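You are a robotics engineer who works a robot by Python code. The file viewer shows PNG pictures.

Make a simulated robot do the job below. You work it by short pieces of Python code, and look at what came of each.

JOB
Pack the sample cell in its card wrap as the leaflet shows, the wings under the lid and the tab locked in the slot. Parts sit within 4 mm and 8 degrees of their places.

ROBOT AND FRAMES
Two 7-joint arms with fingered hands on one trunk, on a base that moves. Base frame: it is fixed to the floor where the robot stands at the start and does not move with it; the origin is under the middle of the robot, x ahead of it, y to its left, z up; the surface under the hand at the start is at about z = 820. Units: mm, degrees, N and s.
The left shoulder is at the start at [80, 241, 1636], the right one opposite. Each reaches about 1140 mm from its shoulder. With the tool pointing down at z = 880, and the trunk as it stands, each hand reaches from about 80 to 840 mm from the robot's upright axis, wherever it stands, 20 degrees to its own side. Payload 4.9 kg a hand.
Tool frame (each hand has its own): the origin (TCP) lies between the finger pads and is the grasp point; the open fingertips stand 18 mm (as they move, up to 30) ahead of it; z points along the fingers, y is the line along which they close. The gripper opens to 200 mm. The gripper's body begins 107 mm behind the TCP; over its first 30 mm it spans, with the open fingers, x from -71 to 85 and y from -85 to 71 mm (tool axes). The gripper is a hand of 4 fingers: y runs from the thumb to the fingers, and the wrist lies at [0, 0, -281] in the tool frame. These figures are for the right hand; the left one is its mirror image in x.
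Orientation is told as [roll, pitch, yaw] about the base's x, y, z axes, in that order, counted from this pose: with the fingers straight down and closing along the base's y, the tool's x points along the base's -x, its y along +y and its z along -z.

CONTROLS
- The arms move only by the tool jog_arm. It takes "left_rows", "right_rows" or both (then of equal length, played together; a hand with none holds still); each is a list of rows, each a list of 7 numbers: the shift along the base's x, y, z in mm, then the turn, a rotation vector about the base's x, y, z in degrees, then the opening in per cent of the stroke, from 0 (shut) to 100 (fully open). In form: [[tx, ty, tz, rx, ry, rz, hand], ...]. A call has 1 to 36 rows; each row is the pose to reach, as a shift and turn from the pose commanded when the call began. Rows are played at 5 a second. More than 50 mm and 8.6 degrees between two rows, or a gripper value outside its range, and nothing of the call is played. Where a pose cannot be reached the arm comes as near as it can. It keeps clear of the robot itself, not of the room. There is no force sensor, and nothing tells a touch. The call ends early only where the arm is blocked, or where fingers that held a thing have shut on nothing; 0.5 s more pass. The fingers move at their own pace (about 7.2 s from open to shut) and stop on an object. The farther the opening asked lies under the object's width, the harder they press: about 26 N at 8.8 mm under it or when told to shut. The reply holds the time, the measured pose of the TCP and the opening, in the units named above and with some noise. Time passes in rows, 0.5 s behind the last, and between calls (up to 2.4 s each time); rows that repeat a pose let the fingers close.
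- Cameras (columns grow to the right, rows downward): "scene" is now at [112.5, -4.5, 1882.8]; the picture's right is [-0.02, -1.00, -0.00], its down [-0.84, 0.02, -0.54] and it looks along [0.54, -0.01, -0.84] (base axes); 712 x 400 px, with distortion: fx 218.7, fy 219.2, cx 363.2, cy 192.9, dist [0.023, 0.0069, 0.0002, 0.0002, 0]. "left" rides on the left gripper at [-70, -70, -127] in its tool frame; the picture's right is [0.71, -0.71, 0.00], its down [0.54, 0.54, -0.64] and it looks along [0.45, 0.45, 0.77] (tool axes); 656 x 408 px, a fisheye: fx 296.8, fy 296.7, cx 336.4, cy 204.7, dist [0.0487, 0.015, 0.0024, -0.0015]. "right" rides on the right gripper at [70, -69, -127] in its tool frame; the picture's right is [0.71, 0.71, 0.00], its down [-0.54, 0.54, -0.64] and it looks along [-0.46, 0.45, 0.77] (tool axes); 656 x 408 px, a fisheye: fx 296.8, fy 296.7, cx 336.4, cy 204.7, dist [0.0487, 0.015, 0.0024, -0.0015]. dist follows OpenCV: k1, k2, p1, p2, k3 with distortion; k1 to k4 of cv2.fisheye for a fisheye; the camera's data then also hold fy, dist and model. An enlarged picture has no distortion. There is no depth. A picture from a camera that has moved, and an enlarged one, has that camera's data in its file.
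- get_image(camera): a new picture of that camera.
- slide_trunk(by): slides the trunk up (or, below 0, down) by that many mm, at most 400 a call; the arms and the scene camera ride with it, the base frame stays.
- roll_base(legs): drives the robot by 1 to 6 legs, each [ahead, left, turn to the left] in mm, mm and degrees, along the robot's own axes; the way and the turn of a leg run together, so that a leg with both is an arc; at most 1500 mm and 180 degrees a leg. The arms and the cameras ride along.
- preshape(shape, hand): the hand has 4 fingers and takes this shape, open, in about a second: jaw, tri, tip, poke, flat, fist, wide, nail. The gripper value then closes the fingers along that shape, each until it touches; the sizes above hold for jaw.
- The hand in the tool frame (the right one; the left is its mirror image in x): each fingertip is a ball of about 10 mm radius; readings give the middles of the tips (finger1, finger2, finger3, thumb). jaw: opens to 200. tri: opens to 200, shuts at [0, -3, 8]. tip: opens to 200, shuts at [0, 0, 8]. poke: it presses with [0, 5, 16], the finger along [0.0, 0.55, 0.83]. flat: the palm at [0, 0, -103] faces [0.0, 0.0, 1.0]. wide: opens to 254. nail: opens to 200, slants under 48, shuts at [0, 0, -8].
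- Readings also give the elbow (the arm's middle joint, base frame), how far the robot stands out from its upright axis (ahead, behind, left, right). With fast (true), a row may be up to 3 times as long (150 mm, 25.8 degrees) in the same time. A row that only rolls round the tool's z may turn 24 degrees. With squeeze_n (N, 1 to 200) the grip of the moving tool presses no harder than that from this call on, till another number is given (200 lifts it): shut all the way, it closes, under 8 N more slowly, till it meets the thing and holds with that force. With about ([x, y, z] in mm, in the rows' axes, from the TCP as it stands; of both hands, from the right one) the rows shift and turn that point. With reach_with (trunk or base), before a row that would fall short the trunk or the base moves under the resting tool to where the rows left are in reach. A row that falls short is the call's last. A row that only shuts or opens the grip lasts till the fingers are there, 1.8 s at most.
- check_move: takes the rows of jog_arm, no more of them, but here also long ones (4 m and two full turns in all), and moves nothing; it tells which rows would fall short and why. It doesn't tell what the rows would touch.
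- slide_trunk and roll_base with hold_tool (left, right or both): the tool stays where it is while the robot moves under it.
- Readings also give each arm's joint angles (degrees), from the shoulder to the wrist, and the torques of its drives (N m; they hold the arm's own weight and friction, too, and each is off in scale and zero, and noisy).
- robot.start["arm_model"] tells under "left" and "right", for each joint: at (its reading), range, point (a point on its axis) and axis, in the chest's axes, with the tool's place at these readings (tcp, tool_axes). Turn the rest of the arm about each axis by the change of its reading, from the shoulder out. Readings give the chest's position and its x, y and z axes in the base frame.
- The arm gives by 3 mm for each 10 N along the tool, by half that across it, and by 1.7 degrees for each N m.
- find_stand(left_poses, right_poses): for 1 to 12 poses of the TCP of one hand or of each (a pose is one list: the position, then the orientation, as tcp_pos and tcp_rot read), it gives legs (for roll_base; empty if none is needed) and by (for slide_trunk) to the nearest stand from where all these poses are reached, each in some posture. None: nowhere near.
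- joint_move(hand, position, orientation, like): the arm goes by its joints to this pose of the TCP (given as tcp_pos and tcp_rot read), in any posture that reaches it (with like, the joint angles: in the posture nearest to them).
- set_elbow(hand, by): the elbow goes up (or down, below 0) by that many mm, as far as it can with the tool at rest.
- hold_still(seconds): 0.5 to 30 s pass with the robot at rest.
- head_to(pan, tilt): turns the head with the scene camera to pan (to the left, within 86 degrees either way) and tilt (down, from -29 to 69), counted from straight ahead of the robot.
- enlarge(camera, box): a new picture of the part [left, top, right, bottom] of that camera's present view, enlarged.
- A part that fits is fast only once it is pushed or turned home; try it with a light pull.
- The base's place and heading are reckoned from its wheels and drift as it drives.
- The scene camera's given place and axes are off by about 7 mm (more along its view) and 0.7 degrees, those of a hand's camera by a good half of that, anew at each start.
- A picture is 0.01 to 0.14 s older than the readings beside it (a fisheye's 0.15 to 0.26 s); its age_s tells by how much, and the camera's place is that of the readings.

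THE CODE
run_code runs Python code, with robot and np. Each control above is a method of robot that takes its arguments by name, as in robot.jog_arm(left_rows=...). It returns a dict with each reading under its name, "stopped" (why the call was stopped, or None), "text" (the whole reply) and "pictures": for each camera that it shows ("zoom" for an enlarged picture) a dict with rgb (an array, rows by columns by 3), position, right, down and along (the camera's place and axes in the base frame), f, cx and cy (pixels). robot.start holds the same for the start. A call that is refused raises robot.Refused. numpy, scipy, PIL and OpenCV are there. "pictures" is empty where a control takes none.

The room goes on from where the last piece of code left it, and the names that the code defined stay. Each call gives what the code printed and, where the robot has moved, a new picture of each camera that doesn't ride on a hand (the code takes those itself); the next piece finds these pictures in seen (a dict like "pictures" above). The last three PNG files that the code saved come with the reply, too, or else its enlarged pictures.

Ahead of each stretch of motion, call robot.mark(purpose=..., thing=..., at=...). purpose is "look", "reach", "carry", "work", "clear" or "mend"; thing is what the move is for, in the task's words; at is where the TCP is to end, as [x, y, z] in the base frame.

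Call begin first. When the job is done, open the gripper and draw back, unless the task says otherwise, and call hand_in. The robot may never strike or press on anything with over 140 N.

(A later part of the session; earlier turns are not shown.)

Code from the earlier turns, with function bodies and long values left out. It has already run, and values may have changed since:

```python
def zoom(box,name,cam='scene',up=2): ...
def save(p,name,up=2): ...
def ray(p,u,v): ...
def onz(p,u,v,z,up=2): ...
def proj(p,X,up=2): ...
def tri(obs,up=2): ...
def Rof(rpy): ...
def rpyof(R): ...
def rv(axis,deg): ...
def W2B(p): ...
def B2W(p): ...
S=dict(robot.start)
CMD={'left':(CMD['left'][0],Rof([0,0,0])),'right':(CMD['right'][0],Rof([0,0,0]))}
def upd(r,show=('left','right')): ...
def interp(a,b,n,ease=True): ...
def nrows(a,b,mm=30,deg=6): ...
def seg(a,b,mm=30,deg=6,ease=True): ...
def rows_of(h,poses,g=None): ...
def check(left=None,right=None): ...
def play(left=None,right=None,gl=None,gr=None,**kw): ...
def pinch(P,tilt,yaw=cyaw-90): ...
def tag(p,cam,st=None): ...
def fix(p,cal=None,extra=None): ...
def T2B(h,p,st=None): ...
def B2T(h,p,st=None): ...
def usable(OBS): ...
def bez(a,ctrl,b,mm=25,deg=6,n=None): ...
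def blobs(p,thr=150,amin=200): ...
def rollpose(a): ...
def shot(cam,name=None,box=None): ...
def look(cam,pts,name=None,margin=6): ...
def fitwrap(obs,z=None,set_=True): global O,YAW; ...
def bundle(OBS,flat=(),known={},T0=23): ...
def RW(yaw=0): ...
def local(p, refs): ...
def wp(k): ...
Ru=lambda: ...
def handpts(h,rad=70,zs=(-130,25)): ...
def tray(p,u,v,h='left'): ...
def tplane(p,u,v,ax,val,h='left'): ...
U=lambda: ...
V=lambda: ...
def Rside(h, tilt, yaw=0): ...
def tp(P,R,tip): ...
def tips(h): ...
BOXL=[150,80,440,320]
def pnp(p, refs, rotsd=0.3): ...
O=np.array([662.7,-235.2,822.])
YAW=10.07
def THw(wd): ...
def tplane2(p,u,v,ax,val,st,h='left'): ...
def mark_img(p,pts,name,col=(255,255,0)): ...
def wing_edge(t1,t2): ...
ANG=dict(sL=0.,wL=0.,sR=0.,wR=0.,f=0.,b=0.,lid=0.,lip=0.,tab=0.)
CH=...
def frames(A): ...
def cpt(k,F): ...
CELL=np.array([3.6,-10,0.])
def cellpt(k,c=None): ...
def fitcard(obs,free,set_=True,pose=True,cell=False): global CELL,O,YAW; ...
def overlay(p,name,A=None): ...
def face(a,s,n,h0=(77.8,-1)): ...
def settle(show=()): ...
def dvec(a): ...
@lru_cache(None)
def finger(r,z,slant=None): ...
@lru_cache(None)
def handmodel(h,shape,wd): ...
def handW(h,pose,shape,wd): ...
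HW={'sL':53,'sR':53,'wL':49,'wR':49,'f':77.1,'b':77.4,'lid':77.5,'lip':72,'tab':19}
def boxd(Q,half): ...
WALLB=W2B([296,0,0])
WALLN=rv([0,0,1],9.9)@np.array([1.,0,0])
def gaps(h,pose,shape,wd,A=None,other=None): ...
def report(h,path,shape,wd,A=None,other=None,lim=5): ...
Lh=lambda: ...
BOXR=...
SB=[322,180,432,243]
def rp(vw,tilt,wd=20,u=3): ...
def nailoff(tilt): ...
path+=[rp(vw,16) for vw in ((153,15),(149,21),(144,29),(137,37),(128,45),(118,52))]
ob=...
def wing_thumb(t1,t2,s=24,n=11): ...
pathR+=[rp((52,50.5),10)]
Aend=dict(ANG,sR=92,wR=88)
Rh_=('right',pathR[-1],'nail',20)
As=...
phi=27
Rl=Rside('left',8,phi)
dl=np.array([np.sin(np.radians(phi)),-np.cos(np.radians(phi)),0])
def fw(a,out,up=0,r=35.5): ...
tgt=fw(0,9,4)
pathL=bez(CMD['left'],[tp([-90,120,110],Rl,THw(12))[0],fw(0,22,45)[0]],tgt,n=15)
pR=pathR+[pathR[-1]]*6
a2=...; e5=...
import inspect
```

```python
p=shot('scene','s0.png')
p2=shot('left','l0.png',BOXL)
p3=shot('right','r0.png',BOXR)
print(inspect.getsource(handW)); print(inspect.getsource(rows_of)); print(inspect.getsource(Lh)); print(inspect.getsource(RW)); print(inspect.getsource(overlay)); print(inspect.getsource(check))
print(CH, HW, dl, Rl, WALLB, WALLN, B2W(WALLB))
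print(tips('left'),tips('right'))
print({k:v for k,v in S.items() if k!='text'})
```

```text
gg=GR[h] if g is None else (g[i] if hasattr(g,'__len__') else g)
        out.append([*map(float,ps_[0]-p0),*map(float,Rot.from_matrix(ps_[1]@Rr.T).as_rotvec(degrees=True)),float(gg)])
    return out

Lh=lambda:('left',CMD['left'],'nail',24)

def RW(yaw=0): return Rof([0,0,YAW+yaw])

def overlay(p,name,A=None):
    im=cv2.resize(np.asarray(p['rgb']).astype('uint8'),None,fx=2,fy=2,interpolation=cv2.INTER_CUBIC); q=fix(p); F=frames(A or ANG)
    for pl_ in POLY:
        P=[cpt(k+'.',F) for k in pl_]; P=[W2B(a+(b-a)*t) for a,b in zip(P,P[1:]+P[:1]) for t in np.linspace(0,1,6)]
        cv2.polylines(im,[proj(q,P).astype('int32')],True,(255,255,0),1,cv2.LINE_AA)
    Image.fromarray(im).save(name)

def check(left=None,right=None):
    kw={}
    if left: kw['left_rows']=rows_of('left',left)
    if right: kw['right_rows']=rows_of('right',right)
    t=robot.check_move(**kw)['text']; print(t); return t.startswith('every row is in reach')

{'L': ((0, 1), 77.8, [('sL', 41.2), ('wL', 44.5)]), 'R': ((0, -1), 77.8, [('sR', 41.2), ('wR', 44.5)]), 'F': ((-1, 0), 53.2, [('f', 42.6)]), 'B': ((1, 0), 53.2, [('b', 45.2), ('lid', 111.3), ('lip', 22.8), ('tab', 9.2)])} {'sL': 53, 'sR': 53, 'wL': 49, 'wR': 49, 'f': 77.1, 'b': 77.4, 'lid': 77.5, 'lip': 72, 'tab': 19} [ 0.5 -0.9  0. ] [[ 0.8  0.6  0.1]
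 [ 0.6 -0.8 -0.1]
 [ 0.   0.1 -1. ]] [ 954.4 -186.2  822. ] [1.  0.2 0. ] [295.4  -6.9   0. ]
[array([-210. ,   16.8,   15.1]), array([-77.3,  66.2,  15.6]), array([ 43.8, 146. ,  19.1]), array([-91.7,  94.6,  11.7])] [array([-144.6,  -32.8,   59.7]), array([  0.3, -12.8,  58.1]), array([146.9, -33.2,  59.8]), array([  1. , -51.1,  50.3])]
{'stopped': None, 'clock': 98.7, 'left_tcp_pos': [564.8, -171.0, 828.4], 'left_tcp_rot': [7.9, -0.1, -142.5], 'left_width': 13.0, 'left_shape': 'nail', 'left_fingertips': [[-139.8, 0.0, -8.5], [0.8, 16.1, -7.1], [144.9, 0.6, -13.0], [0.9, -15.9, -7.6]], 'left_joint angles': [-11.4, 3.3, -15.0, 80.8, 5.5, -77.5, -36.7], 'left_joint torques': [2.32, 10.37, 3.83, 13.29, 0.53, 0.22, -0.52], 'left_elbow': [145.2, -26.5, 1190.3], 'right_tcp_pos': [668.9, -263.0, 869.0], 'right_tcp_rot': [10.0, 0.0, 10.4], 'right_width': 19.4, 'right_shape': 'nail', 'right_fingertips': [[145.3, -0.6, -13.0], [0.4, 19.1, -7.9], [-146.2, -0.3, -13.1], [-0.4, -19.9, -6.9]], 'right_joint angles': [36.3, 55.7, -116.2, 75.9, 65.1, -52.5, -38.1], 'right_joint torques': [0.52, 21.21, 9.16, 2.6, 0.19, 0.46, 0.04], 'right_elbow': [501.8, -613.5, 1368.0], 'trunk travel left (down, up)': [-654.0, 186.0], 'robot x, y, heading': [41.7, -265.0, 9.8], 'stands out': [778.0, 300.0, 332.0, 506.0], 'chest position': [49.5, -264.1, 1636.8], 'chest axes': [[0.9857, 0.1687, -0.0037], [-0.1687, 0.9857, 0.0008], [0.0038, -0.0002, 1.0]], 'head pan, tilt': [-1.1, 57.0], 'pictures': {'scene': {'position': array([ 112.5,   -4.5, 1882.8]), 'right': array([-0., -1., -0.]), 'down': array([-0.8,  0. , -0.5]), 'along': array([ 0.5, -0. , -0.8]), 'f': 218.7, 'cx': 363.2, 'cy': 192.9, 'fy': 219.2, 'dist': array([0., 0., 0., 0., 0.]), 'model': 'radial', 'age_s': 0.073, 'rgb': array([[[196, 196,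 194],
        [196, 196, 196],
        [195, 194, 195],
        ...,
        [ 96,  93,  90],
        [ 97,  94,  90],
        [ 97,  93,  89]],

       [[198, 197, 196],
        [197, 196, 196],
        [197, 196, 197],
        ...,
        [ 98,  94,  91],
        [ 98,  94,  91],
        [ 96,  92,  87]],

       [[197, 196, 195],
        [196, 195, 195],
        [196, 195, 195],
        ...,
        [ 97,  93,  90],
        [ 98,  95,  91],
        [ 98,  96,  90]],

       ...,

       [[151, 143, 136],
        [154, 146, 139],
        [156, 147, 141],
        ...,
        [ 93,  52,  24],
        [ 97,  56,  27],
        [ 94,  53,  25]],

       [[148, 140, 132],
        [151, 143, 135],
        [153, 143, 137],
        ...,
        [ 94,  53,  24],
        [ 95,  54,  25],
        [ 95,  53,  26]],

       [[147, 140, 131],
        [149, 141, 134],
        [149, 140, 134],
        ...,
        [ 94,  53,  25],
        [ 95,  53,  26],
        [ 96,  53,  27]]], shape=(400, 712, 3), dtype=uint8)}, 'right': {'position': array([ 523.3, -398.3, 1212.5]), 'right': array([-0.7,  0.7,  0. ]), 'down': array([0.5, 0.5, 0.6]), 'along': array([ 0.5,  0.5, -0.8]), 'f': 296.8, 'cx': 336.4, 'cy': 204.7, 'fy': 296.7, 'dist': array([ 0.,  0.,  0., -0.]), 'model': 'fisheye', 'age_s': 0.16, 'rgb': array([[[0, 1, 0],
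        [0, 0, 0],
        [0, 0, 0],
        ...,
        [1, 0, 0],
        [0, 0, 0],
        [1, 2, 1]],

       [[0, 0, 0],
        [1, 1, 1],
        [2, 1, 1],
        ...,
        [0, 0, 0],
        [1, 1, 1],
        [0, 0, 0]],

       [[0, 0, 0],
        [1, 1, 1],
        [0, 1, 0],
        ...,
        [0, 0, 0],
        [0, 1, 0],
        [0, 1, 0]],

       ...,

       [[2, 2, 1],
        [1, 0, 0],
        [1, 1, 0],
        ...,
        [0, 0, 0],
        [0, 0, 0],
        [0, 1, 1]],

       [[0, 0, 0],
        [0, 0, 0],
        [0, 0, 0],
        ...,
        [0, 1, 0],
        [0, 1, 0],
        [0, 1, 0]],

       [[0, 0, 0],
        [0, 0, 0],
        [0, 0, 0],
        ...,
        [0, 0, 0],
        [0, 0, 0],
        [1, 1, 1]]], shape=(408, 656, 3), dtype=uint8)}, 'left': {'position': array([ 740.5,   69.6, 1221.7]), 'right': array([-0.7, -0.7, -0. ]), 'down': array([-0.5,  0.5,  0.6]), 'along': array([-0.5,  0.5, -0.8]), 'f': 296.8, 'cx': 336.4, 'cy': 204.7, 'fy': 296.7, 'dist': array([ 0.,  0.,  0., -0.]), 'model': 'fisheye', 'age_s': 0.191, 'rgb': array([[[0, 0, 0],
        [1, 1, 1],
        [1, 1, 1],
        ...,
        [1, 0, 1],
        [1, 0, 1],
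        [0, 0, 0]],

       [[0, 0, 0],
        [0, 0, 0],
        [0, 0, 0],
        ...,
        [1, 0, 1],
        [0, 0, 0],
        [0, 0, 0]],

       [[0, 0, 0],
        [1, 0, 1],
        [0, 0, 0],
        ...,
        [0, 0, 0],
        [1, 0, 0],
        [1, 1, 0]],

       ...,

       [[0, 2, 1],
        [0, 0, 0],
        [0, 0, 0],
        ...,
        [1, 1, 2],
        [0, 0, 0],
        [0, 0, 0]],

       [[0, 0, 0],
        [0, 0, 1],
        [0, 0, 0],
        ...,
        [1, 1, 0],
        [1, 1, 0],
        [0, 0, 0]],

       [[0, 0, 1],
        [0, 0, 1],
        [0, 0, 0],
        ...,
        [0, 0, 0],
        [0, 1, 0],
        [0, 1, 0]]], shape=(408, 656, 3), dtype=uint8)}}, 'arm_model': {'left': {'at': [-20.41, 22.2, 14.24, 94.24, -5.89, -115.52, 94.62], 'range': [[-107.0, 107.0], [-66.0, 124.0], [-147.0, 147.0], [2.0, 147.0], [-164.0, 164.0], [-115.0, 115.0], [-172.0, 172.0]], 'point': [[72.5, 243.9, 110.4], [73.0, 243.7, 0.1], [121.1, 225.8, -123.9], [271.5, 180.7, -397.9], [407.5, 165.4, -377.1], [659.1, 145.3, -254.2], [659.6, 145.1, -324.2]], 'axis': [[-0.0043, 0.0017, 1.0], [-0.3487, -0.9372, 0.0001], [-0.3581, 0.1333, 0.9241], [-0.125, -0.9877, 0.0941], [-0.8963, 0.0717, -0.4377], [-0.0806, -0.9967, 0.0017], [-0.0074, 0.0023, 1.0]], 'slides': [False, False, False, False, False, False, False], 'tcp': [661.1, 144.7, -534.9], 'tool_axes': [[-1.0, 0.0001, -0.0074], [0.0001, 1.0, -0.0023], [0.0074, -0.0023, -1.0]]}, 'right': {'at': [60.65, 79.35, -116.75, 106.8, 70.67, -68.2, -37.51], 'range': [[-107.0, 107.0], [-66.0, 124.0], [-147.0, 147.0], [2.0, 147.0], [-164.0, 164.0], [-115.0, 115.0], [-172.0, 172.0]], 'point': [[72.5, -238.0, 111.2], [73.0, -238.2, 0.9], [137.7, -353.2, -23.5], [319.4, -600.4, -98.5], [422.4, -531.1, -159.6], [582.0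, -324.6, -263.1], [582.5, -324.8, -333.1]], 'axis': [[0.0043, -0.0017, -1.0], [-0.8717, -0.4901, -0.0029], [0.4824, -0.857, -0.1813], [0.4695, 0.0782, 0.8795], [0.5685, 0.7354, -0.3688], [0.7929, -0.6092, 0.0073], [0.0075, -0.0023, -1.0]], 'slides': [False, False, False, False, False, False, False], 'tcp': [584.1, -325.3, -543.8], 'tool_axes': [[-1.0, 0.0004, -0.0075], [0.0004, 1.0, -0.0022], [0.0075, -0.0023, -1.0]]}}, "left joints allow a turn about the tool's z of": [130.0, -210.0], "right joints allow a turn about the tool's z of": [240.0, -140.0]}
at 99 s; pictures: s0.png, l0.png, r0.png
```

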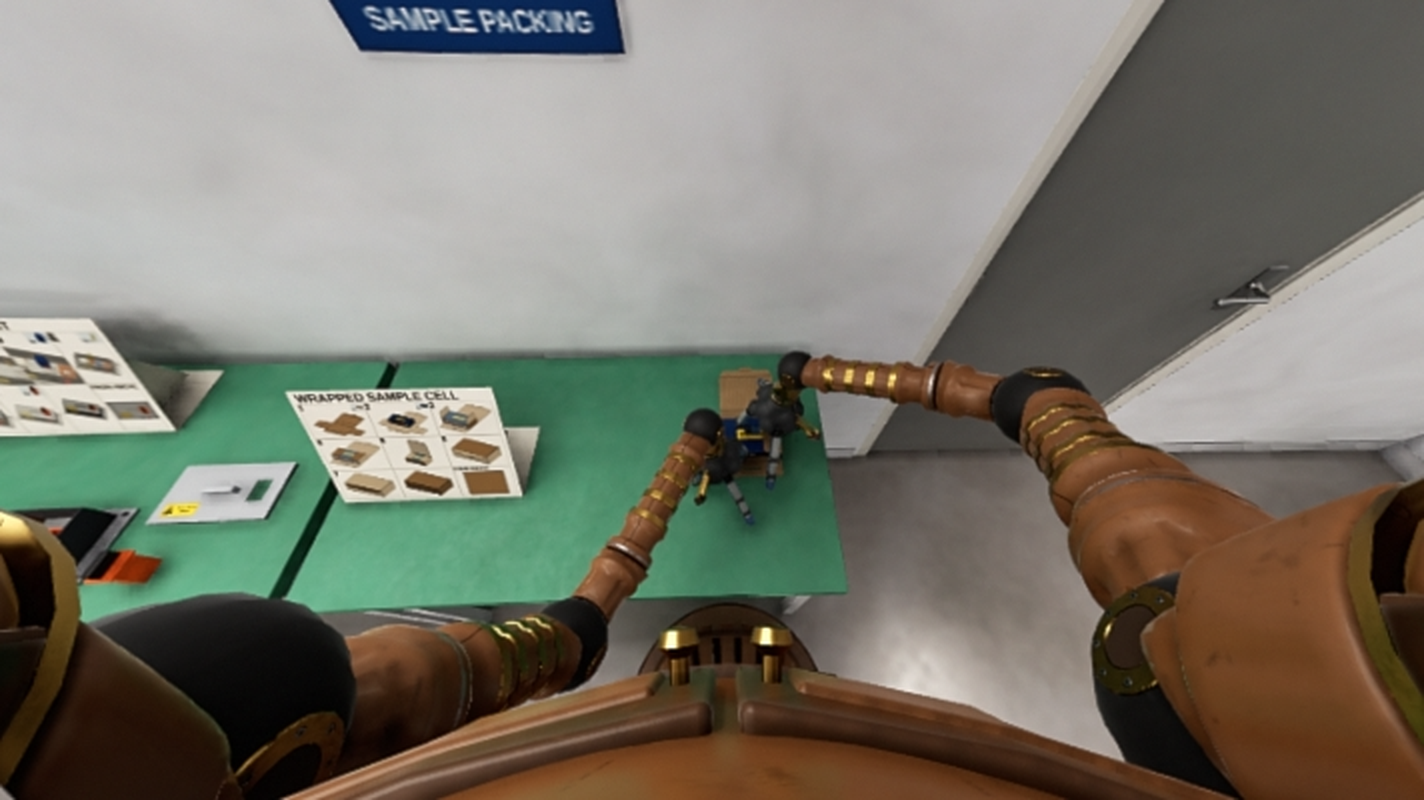

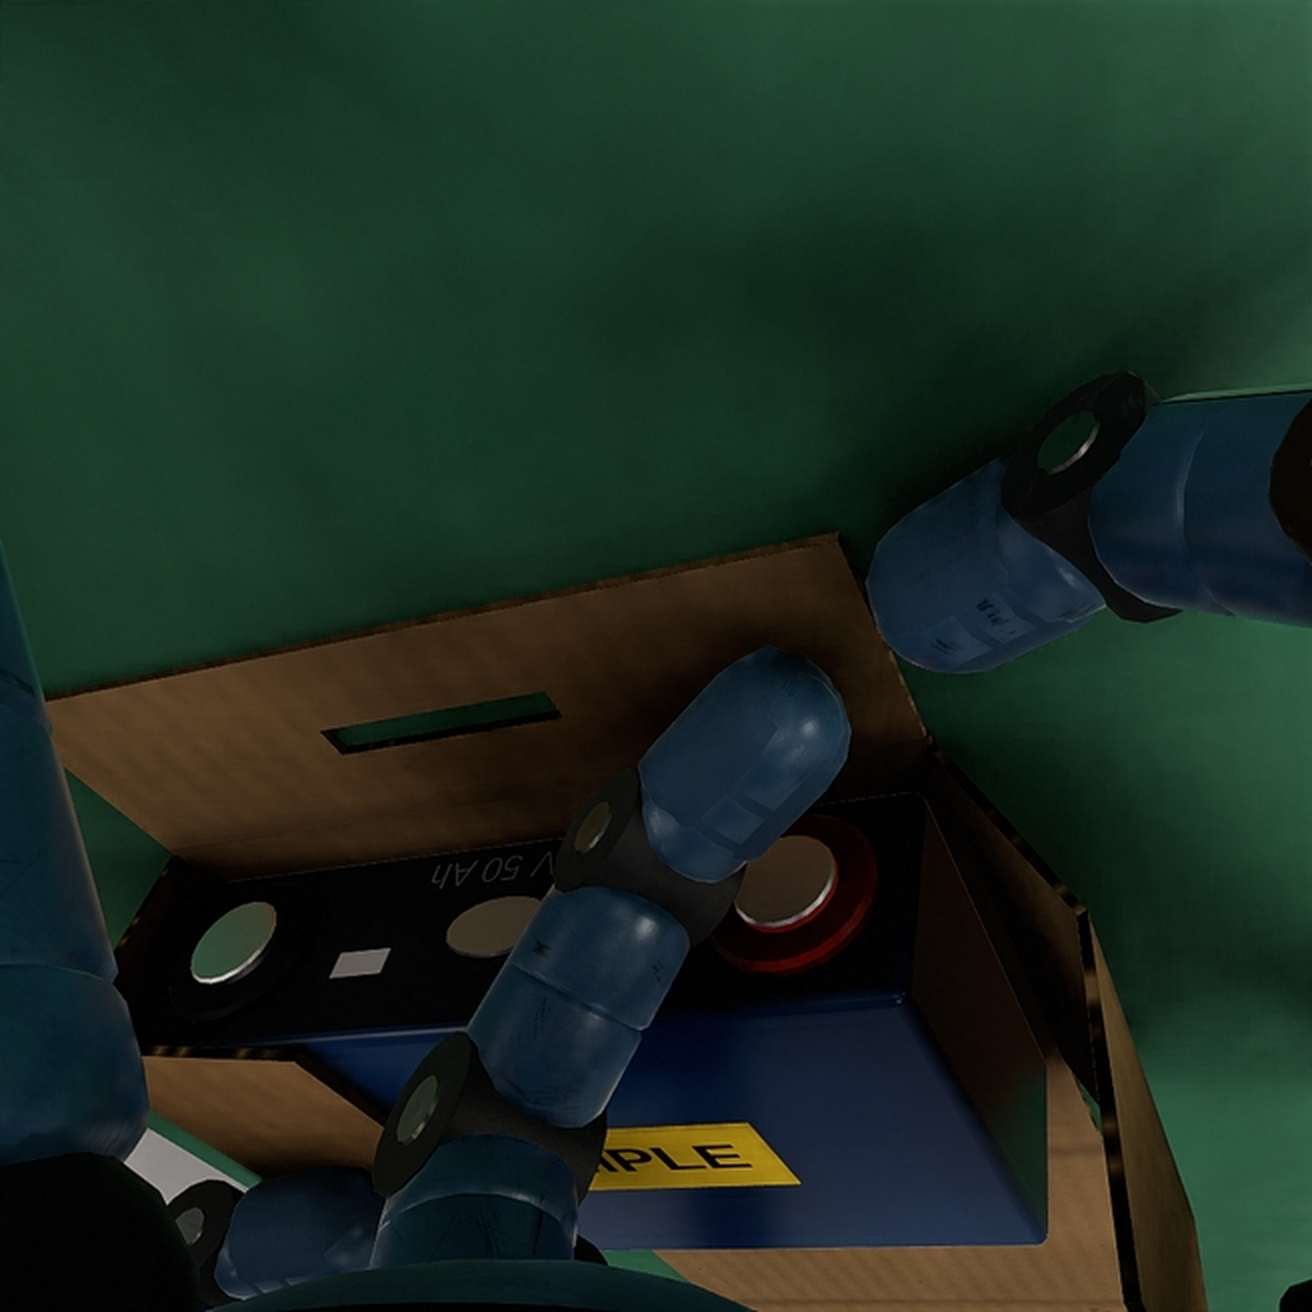

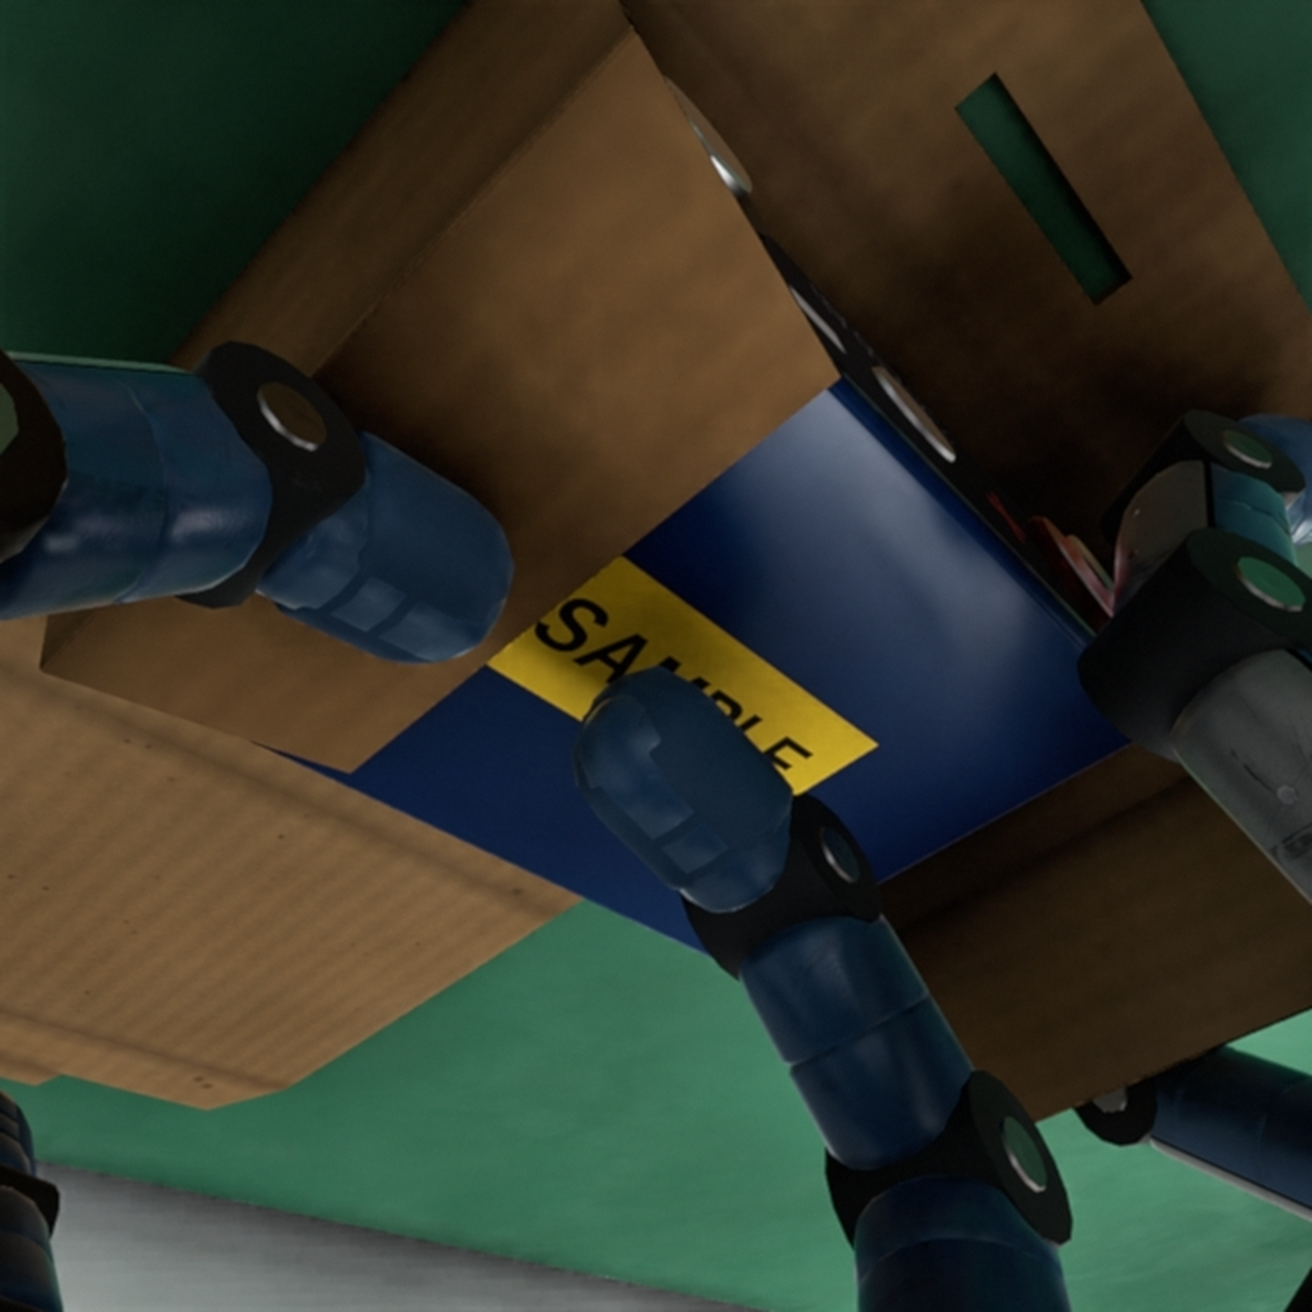

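```python
p=shot('scene','lf1.png',[140,188,272,258])
p=shot('scene','lf2.png',[160,215,235,257])
```

```text
at 99 s; pictures: lf1.png, lf2.png
```

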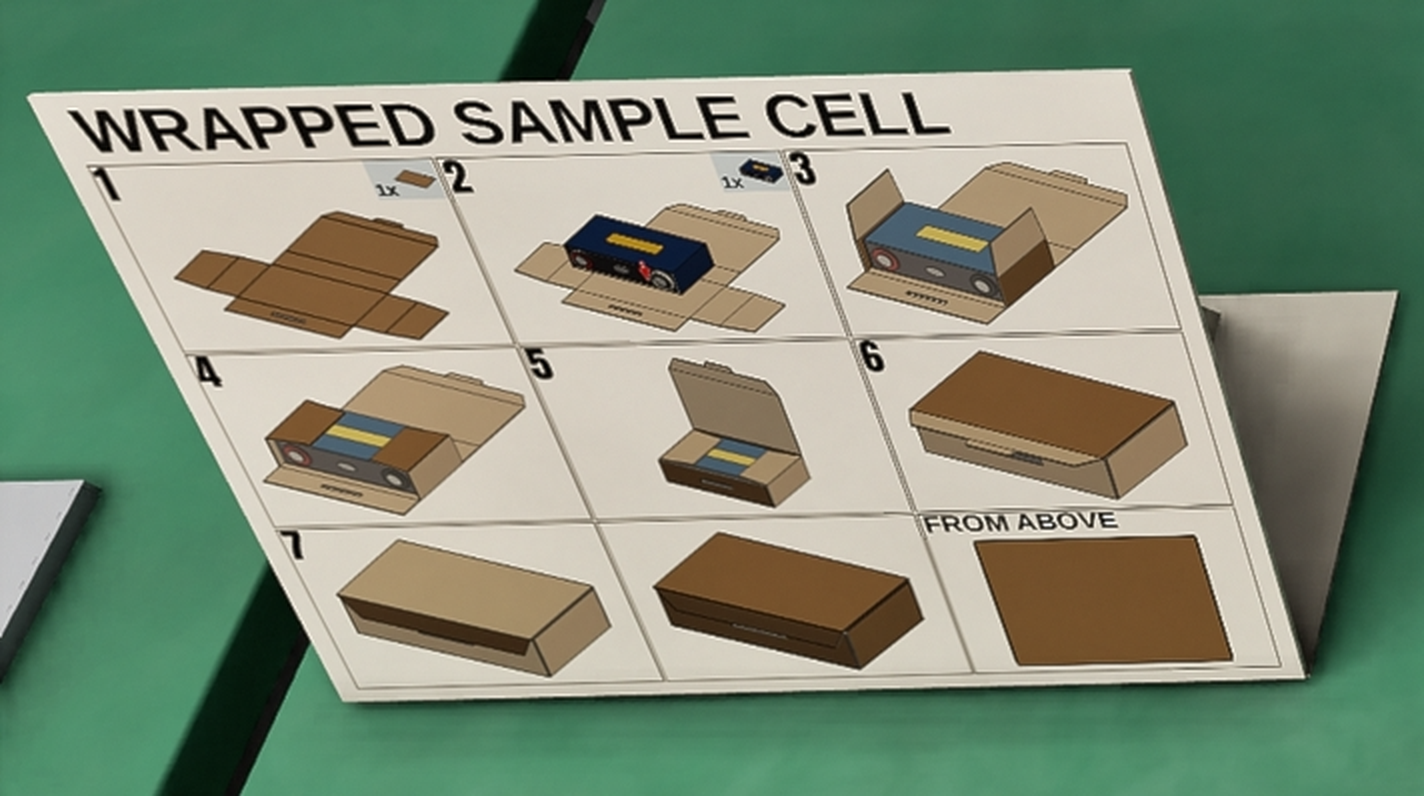

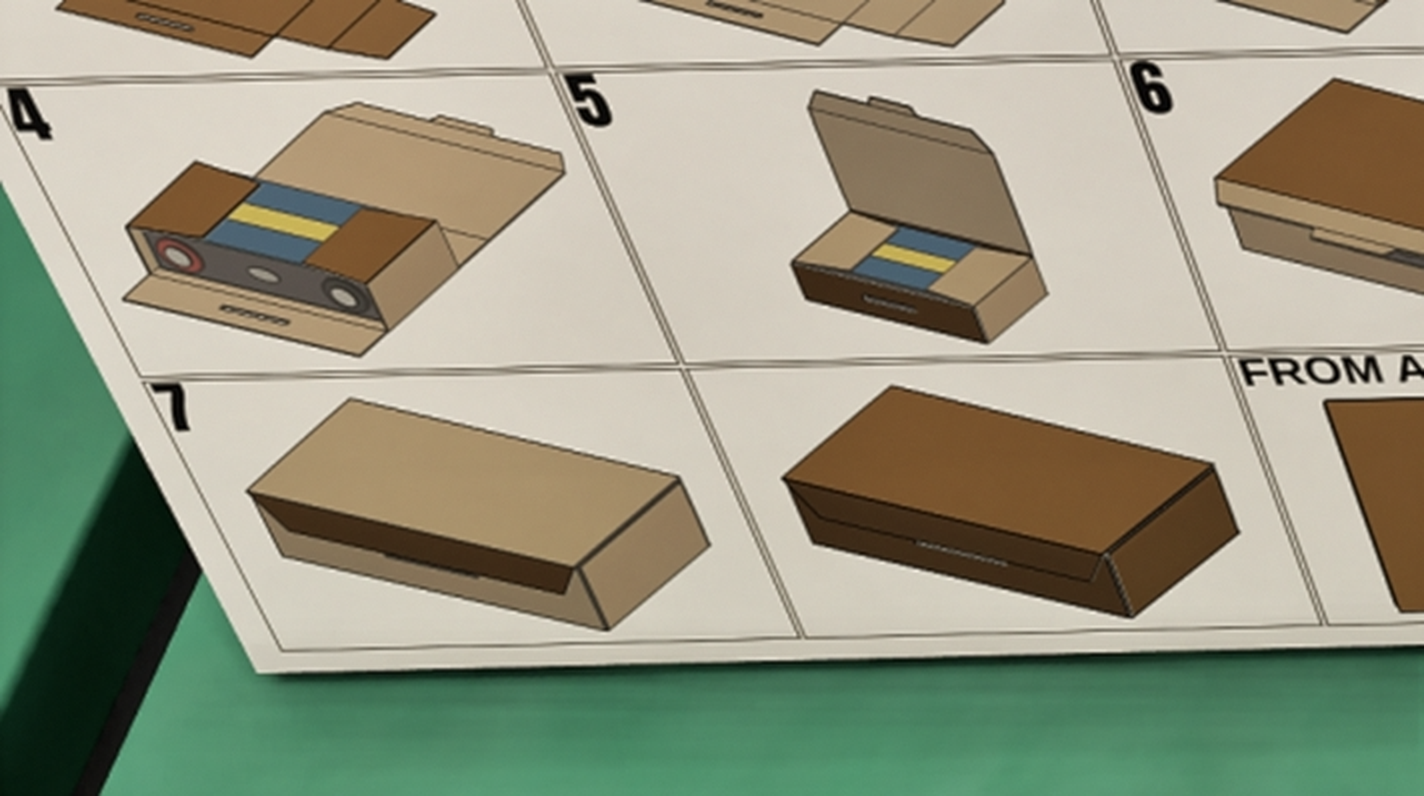

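```python
d1=shot('left',None,BOXL)
q=fix(d1)
for n,uv in dict(fL=(836,540),bFL=(925,737),s4=(545,691),s3=(561,715),s1=(320,731),s2=(342,755)).items():
    print(n,B2W(onz(q,uv,822)))
print(tips('left'), B2W(T2B('left',THw(12))))
Acur=dict(ANG); Acur.update(sR=92,wR=88)
angs=np.linspace(0,56,15)
path=[fw(a,-4.5-0.03*a,-2.5+min(2.5,a*0.3)*0) for a in angs]
As=[dict(Acur,f=a) for a in angs]
report('left',path,'nail',13,As,('right',CMD['right'],'nail',20))
for i in (8,10,12,14): report('left',[path[i]],'nail',13,As[i],('right',CMD['right'],'nail',20))
check(left=path)
```

```text
Traceback (most recent call last):
  File "code78", line 5, in <module>
    print(n,B2W(onz(q,uv,822)))
                ~~~^^^^^^^^^^
TypeError: onz() missing 1 required positional argument: 'z'
at 99 s; pictures: 260_zoom.png
```

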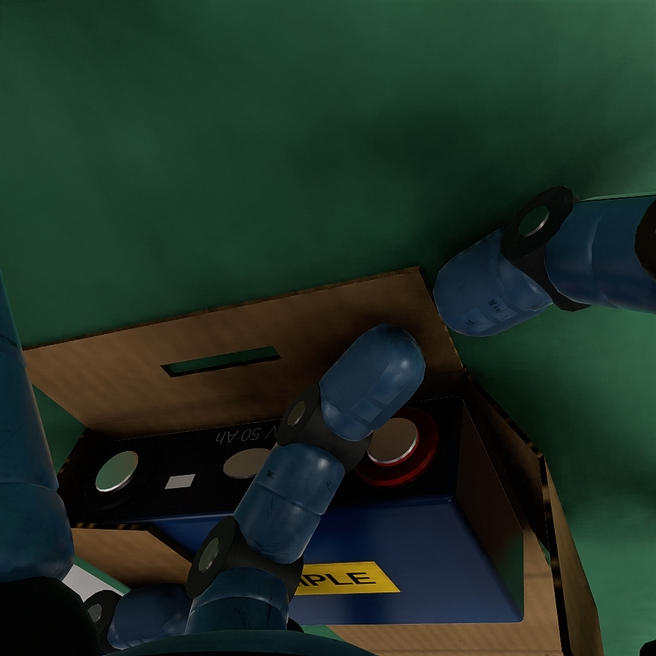

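```python
for n,uv in dict(fL=(836,540),bFL=(925,737),s4=(545,691),s3=(561,715),s1=(320,731),s2=(342,755)).items():
    print(n,B2W(onz(q,*uv,822)))
print(tips('left'), B2W(T2B('left',THw(12))))
Acur=dict(ANG); Acur.update(sR=92,wR=88)
angs=np.linspace(0,56,15)
path=[fw(a,-4.5-0.03*a,-2.5+min(2.5,a*0.3)*0) for a in angs]
As=[dict(Acur,f=a) for a in angs]
report('left',path,'nail',13,As,('right',CMD['right'],'nail',20))
for i in (8,10,12,14): report('left',[path[i]],'nail',13,As[i],('right',CMD['right'],'nail',20))
check(left=path)
```

```text
fL [-97.6  77.3   0. ]
bFL [-57.1  77.7   0. ]
s4 [-80.1  22.2   0. ]
s3 [-74.5  21.9   0. ]
s1 [-80.  -21.8   0. ]
s2 [-73.8 -22.    0. ]
[array([-210. ,   16.8,   15.1]), array([-77.3,  66.2,  15.6]), array([ 43.8, 146. ,  19.1]), array([-91.7,  94.6,  11.7])] [-92.6  94.5  12.2]
left th.tip-f -8.5@14; th.tip-table -3.2@0; th.dist-f -2.9@14; th.dist-table -2.4@0; f3.prox-wL -2.2@0; f2.tip-f -0.6@0; f2.dist-cell -0.2@14; f2.tip-table 1.4@0; f2.dist-f 1.9@0; f2.mid-cell 2.2@9; f3.mid-wL 2.4@7; f1.tip-table 3.0@0; f3.tip-table 3.0@0; f2.dist-table 3.9@0; f2.tip-cell 4.4@14; th.mid-table 4.7@0; body-otherhand 16.3@14
left th.tip-f -7.2@0; th.dist-f -2.2@0; f2.mid-cell 2.5@0; f3.mid-wL 2.7@0; f3.prox-wL 2.9@0; f2.tip-f 3.6@0; f2.dist-cell 3.7@0
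left th.tip-f -7.9@0; th.dist-f -2.4@0; f2.dist-cell 1.6@0; f2.mid-cell 2.2@0; f3.mid-wL 3.4@0; f2.tip-f 4.0@0
left th.tip-f -8.3@0; th.dist-f -2.6@0; f2.dist-cell 0.7@0; f2.mid-cell 3.0@0; f2.tip-f 4.1@0; f3.mid-wL 4.2@0; body-otherhand 18.9@0
left th.tip-f -8.5@0; th.dist-f -2.9@0; f2.dist-cell -0.2@0; f2.tip-f 3.9@0; f2.tip-cell 4.4@0; f2.mid-cell 4.7@0; f3.mid-wL 4.7@0; body-otherhand 16.3@0
every row is in reach
left fingertips at the last pose, as now bent (base frame): [[472.0, -269.0, 858.0], [592.0, -196.0, 861.0], [697.0, -94.0, 863.0], [573.0, -171.0, 856.0]]
at 99 s; pictures: scene
```

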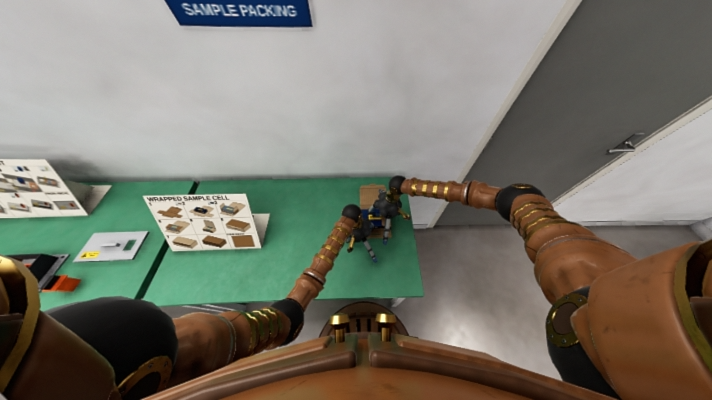

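```python
def fw(a,out,up=0,r=35.5):
    c=np.array([-54.6-r*np.cos(np.radians(a)),77.3+out,-1+r*np.sin(np.radians(a))]); return tp(c-8.3*dl+[0,0,8.4+up],Rl,THw(12))
L=[fw(0,7,1.5),fw(0,5,-1),fw(0,2.5,-2.3),fw(0,0,-2.3),fw(0,-2.5,-2.3),fw(0,-4.5,-2.3)]
Rr_=[rp((52,w),10) for w in (49,47.5,46,45.5,45.5,45.5)]
robot.mark(purpose='reach',thing='front wall of the card wrap',at=list(map(float,L[-1][0])))
r=play(left=L,right=Rr_)
settle()
d2=shot('left','l1.png',BOXL); q=fix(d2)
print(tips('left'),tips('right'))
```

```text
t 100.4 stopped: None
left pos [565.4, -180.8, 824.5] rot [7.5, 0.0, -142.5] w 14.6 err [-0.8  4.5  3.2]
  tips [[-143.5, 0.1, -11.5], [0.8, 16.1, -7.1], [144.9, 0.6, -13.0], [-0.3, -17.6, -8.3]]
  q [-12.4, 4.4, -15.7, 79.0, 5.4, -76.8, -35.1] tau [-1.41, 9.74, 0.16, 10.67, 3.67, 1.86, -0.36] elbow [153.6, -25.5, 1191.5]
right pos [671.3, -263.1, 867.3] rot [9.6, -0.1, 10.3] w 20.6 err [ 0.1 -0.1  4.3]
  tips [[145.3, -0.6, -13.0], [0.4, 19.1, -7.9], [-146.2, -0.3, -13.1], [-0.5, -19.0, -7.9]]
  q [35.9, 55.5, -116.0, 75.3, 65.1, -52.5, -38.2] tau [-1.53, 17.88, 7.66, 2.64, 0.49, 0.7, 0.22] elbow [502.3, -615.4, 1368.6]
t 100.9 stopped: None
[array([-215. ,    6. ,   14.2]), array([-79. ,  56.8,  11.9]), array([ 42.1, 136.5,  15.8]), array([-94.2,  85.4,   8.2])] [array([-142.1,  -33.4,   58. ]), array([  2.8, -13.4,  56.5]), array([149.4, -33.7,  58.6]), array([  3.7, -51. ,  50.1])]
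at 101 s; pictures: scene, l1.png
```

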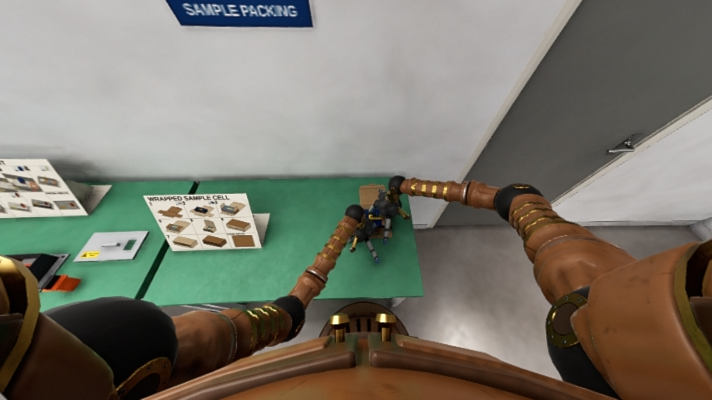

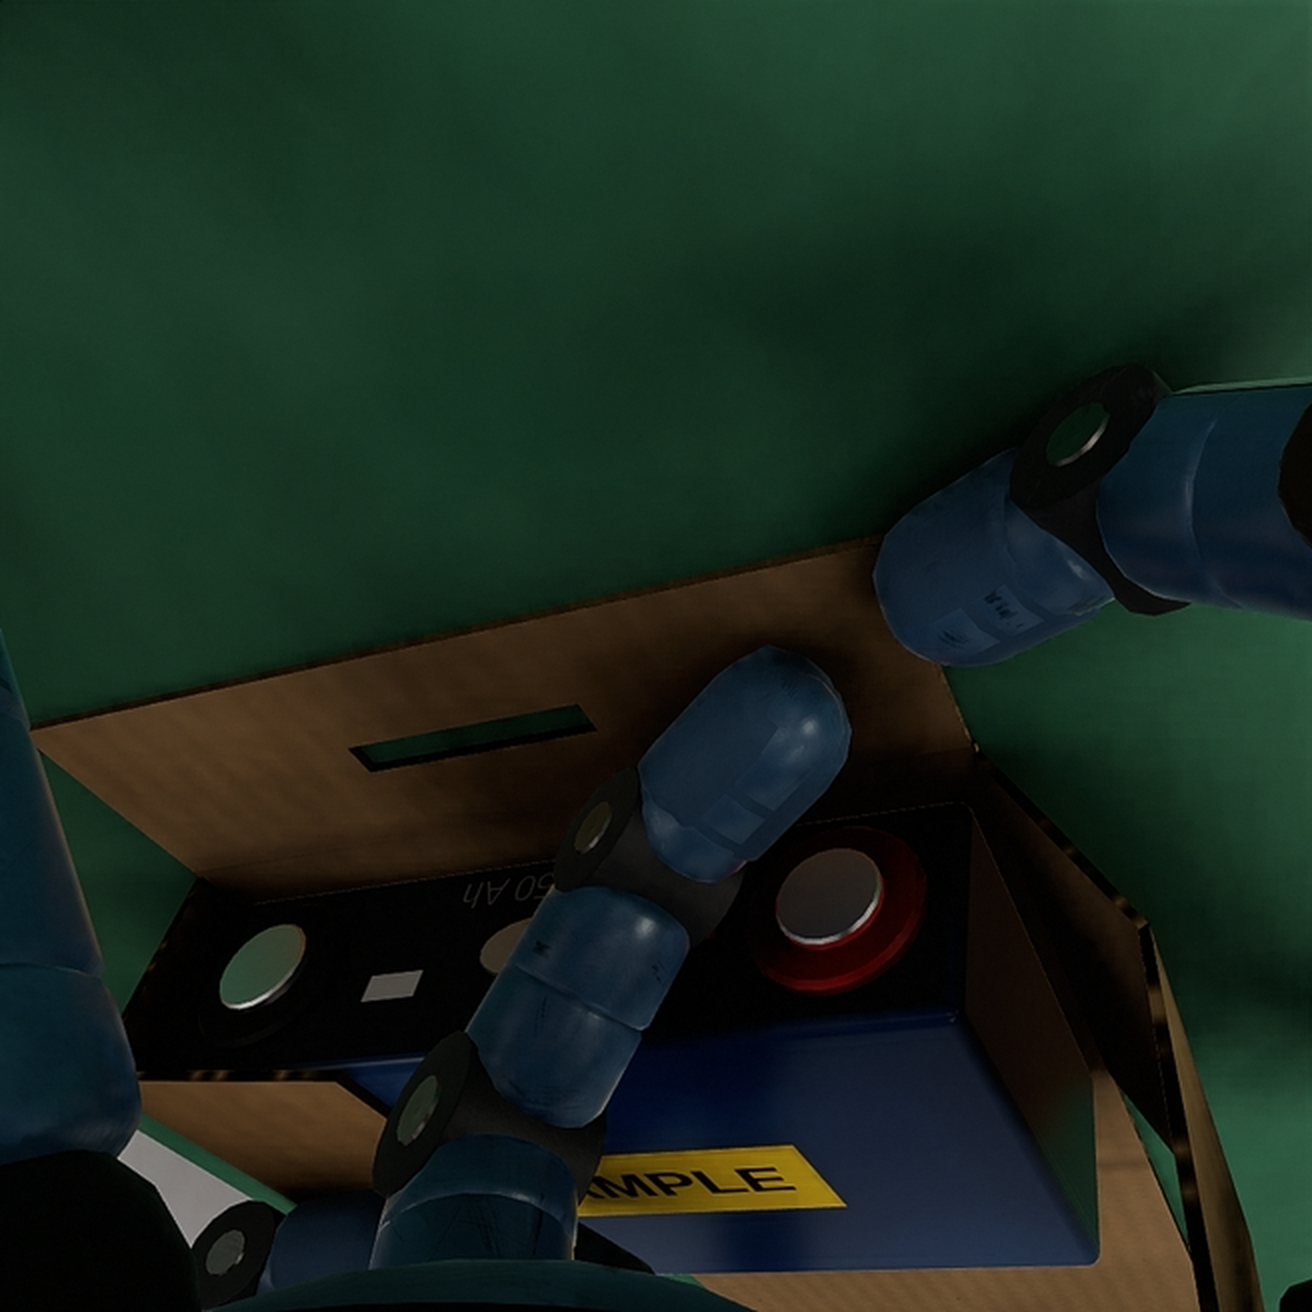

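```python
angs=[0,5,12,20,28,36,44,50,54]
L=[fw(a,-5-0.02*a,0) for a in angs]
robot.mark(purpose='work',thing='front wall of the card wrap',at=list(map(float,L[-1][0])))
r=play(left=L)
d3=shot('left','l2.png',BOXL); q=fix(d3)
print(tips('left'),tips('right'))
e3=shot('right','r2.png',BOXR)
```

```text
t 103.1 stopped: None
left pos [579.9, -184.6, 853.1] rot [7.9, 0.1, -142.5] w 13.0 err [-1.  -0.5  0.7]
  tips [[-143.5, 0.1, -11.5], [0.8, 16.1, -7.1], [144.9, 0.6, -13.0], [-0.2, -16.1, -7.4]]
  q [-12.3, 5.4, -15.6, 81.9, 5.9, -80.4, -35.0] tau [2.59, 10.58, 3.85, 13.45, 0.44, 0.44, -0.55] elbow [162.7, -27.8, 1192.8]
[array([-201.1,   -0.7,   42.3]), array([-65. ,  50.1,  40.3]), array([ 56.1, 129.8,  44.3]), array([-80.4,  78.1,  36.2])] [array([-142. ,  -33.7,   58.1]), array([  3. , -13.7,  56.6]), array([149.5, -34. ,  58.7]), array([  3.4, -52. ,  50.1])]
at 103 s; pictures: scene, l2.png, r2.png
```

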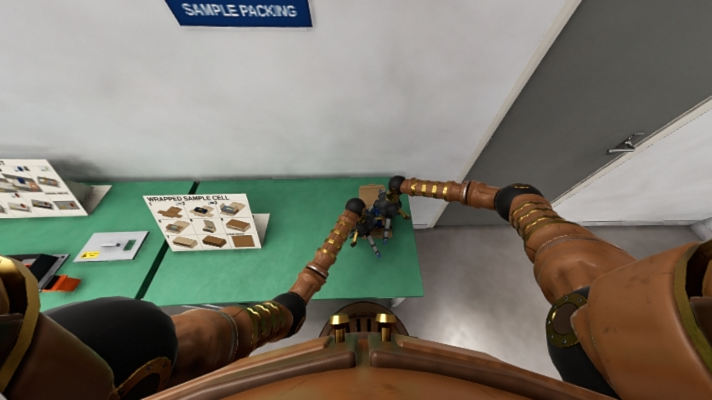

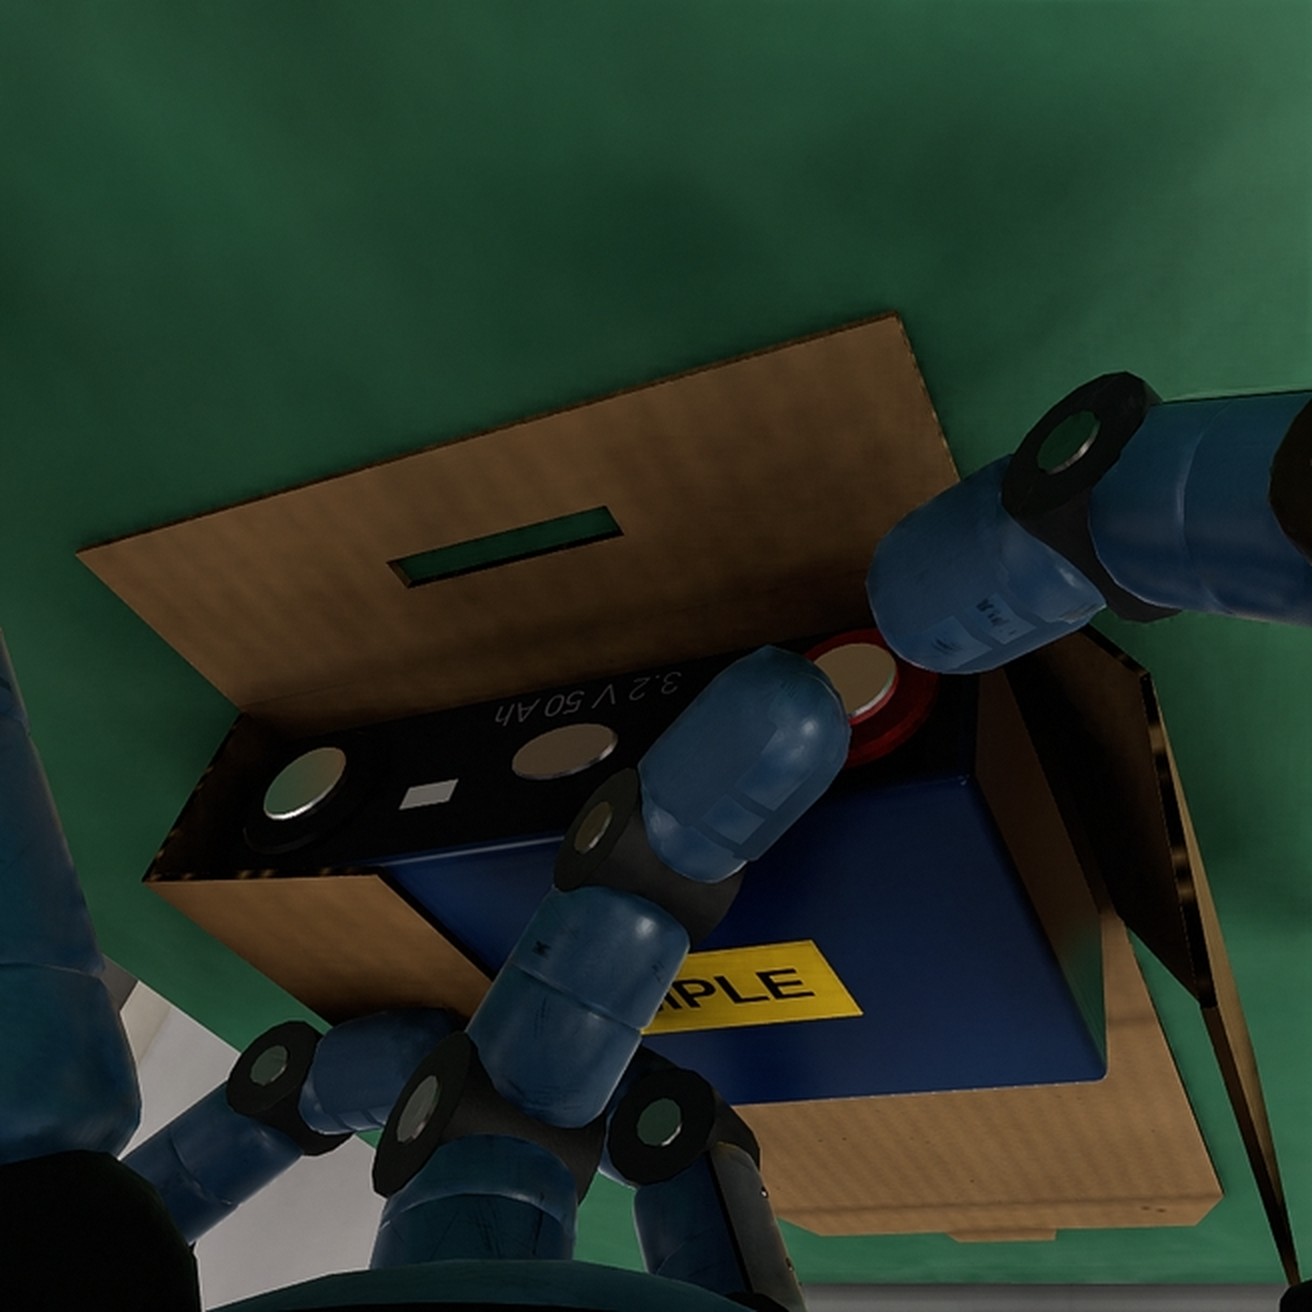

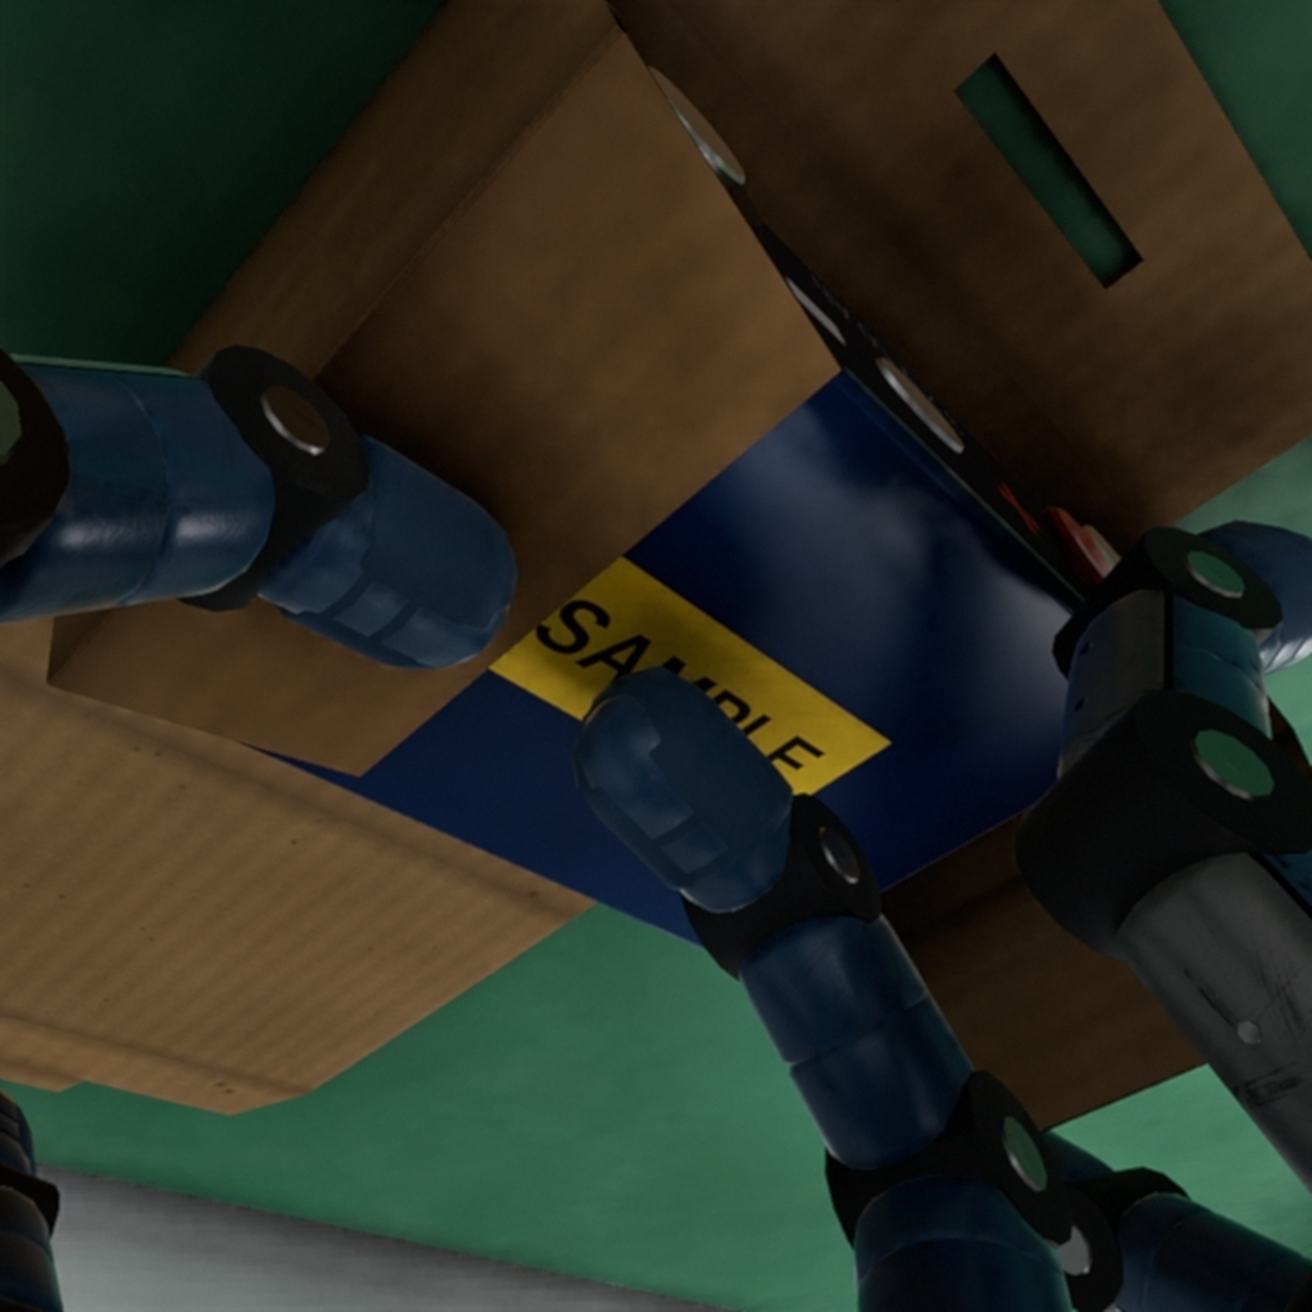

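```python
d3=shot('left','l2.png',BOXL)
e3=shot('right',None,BOXR)
s3=shot('scene','s2.png',SB)
z=look('left',[W2B([-100,60,0]),W2B([-100,90,0]),W2B([-70,90,0]),W2B([-70,60,0])],'l3.png')
```

```text
at 103 s; pictures: l2.png, s2.png, l3.png
```

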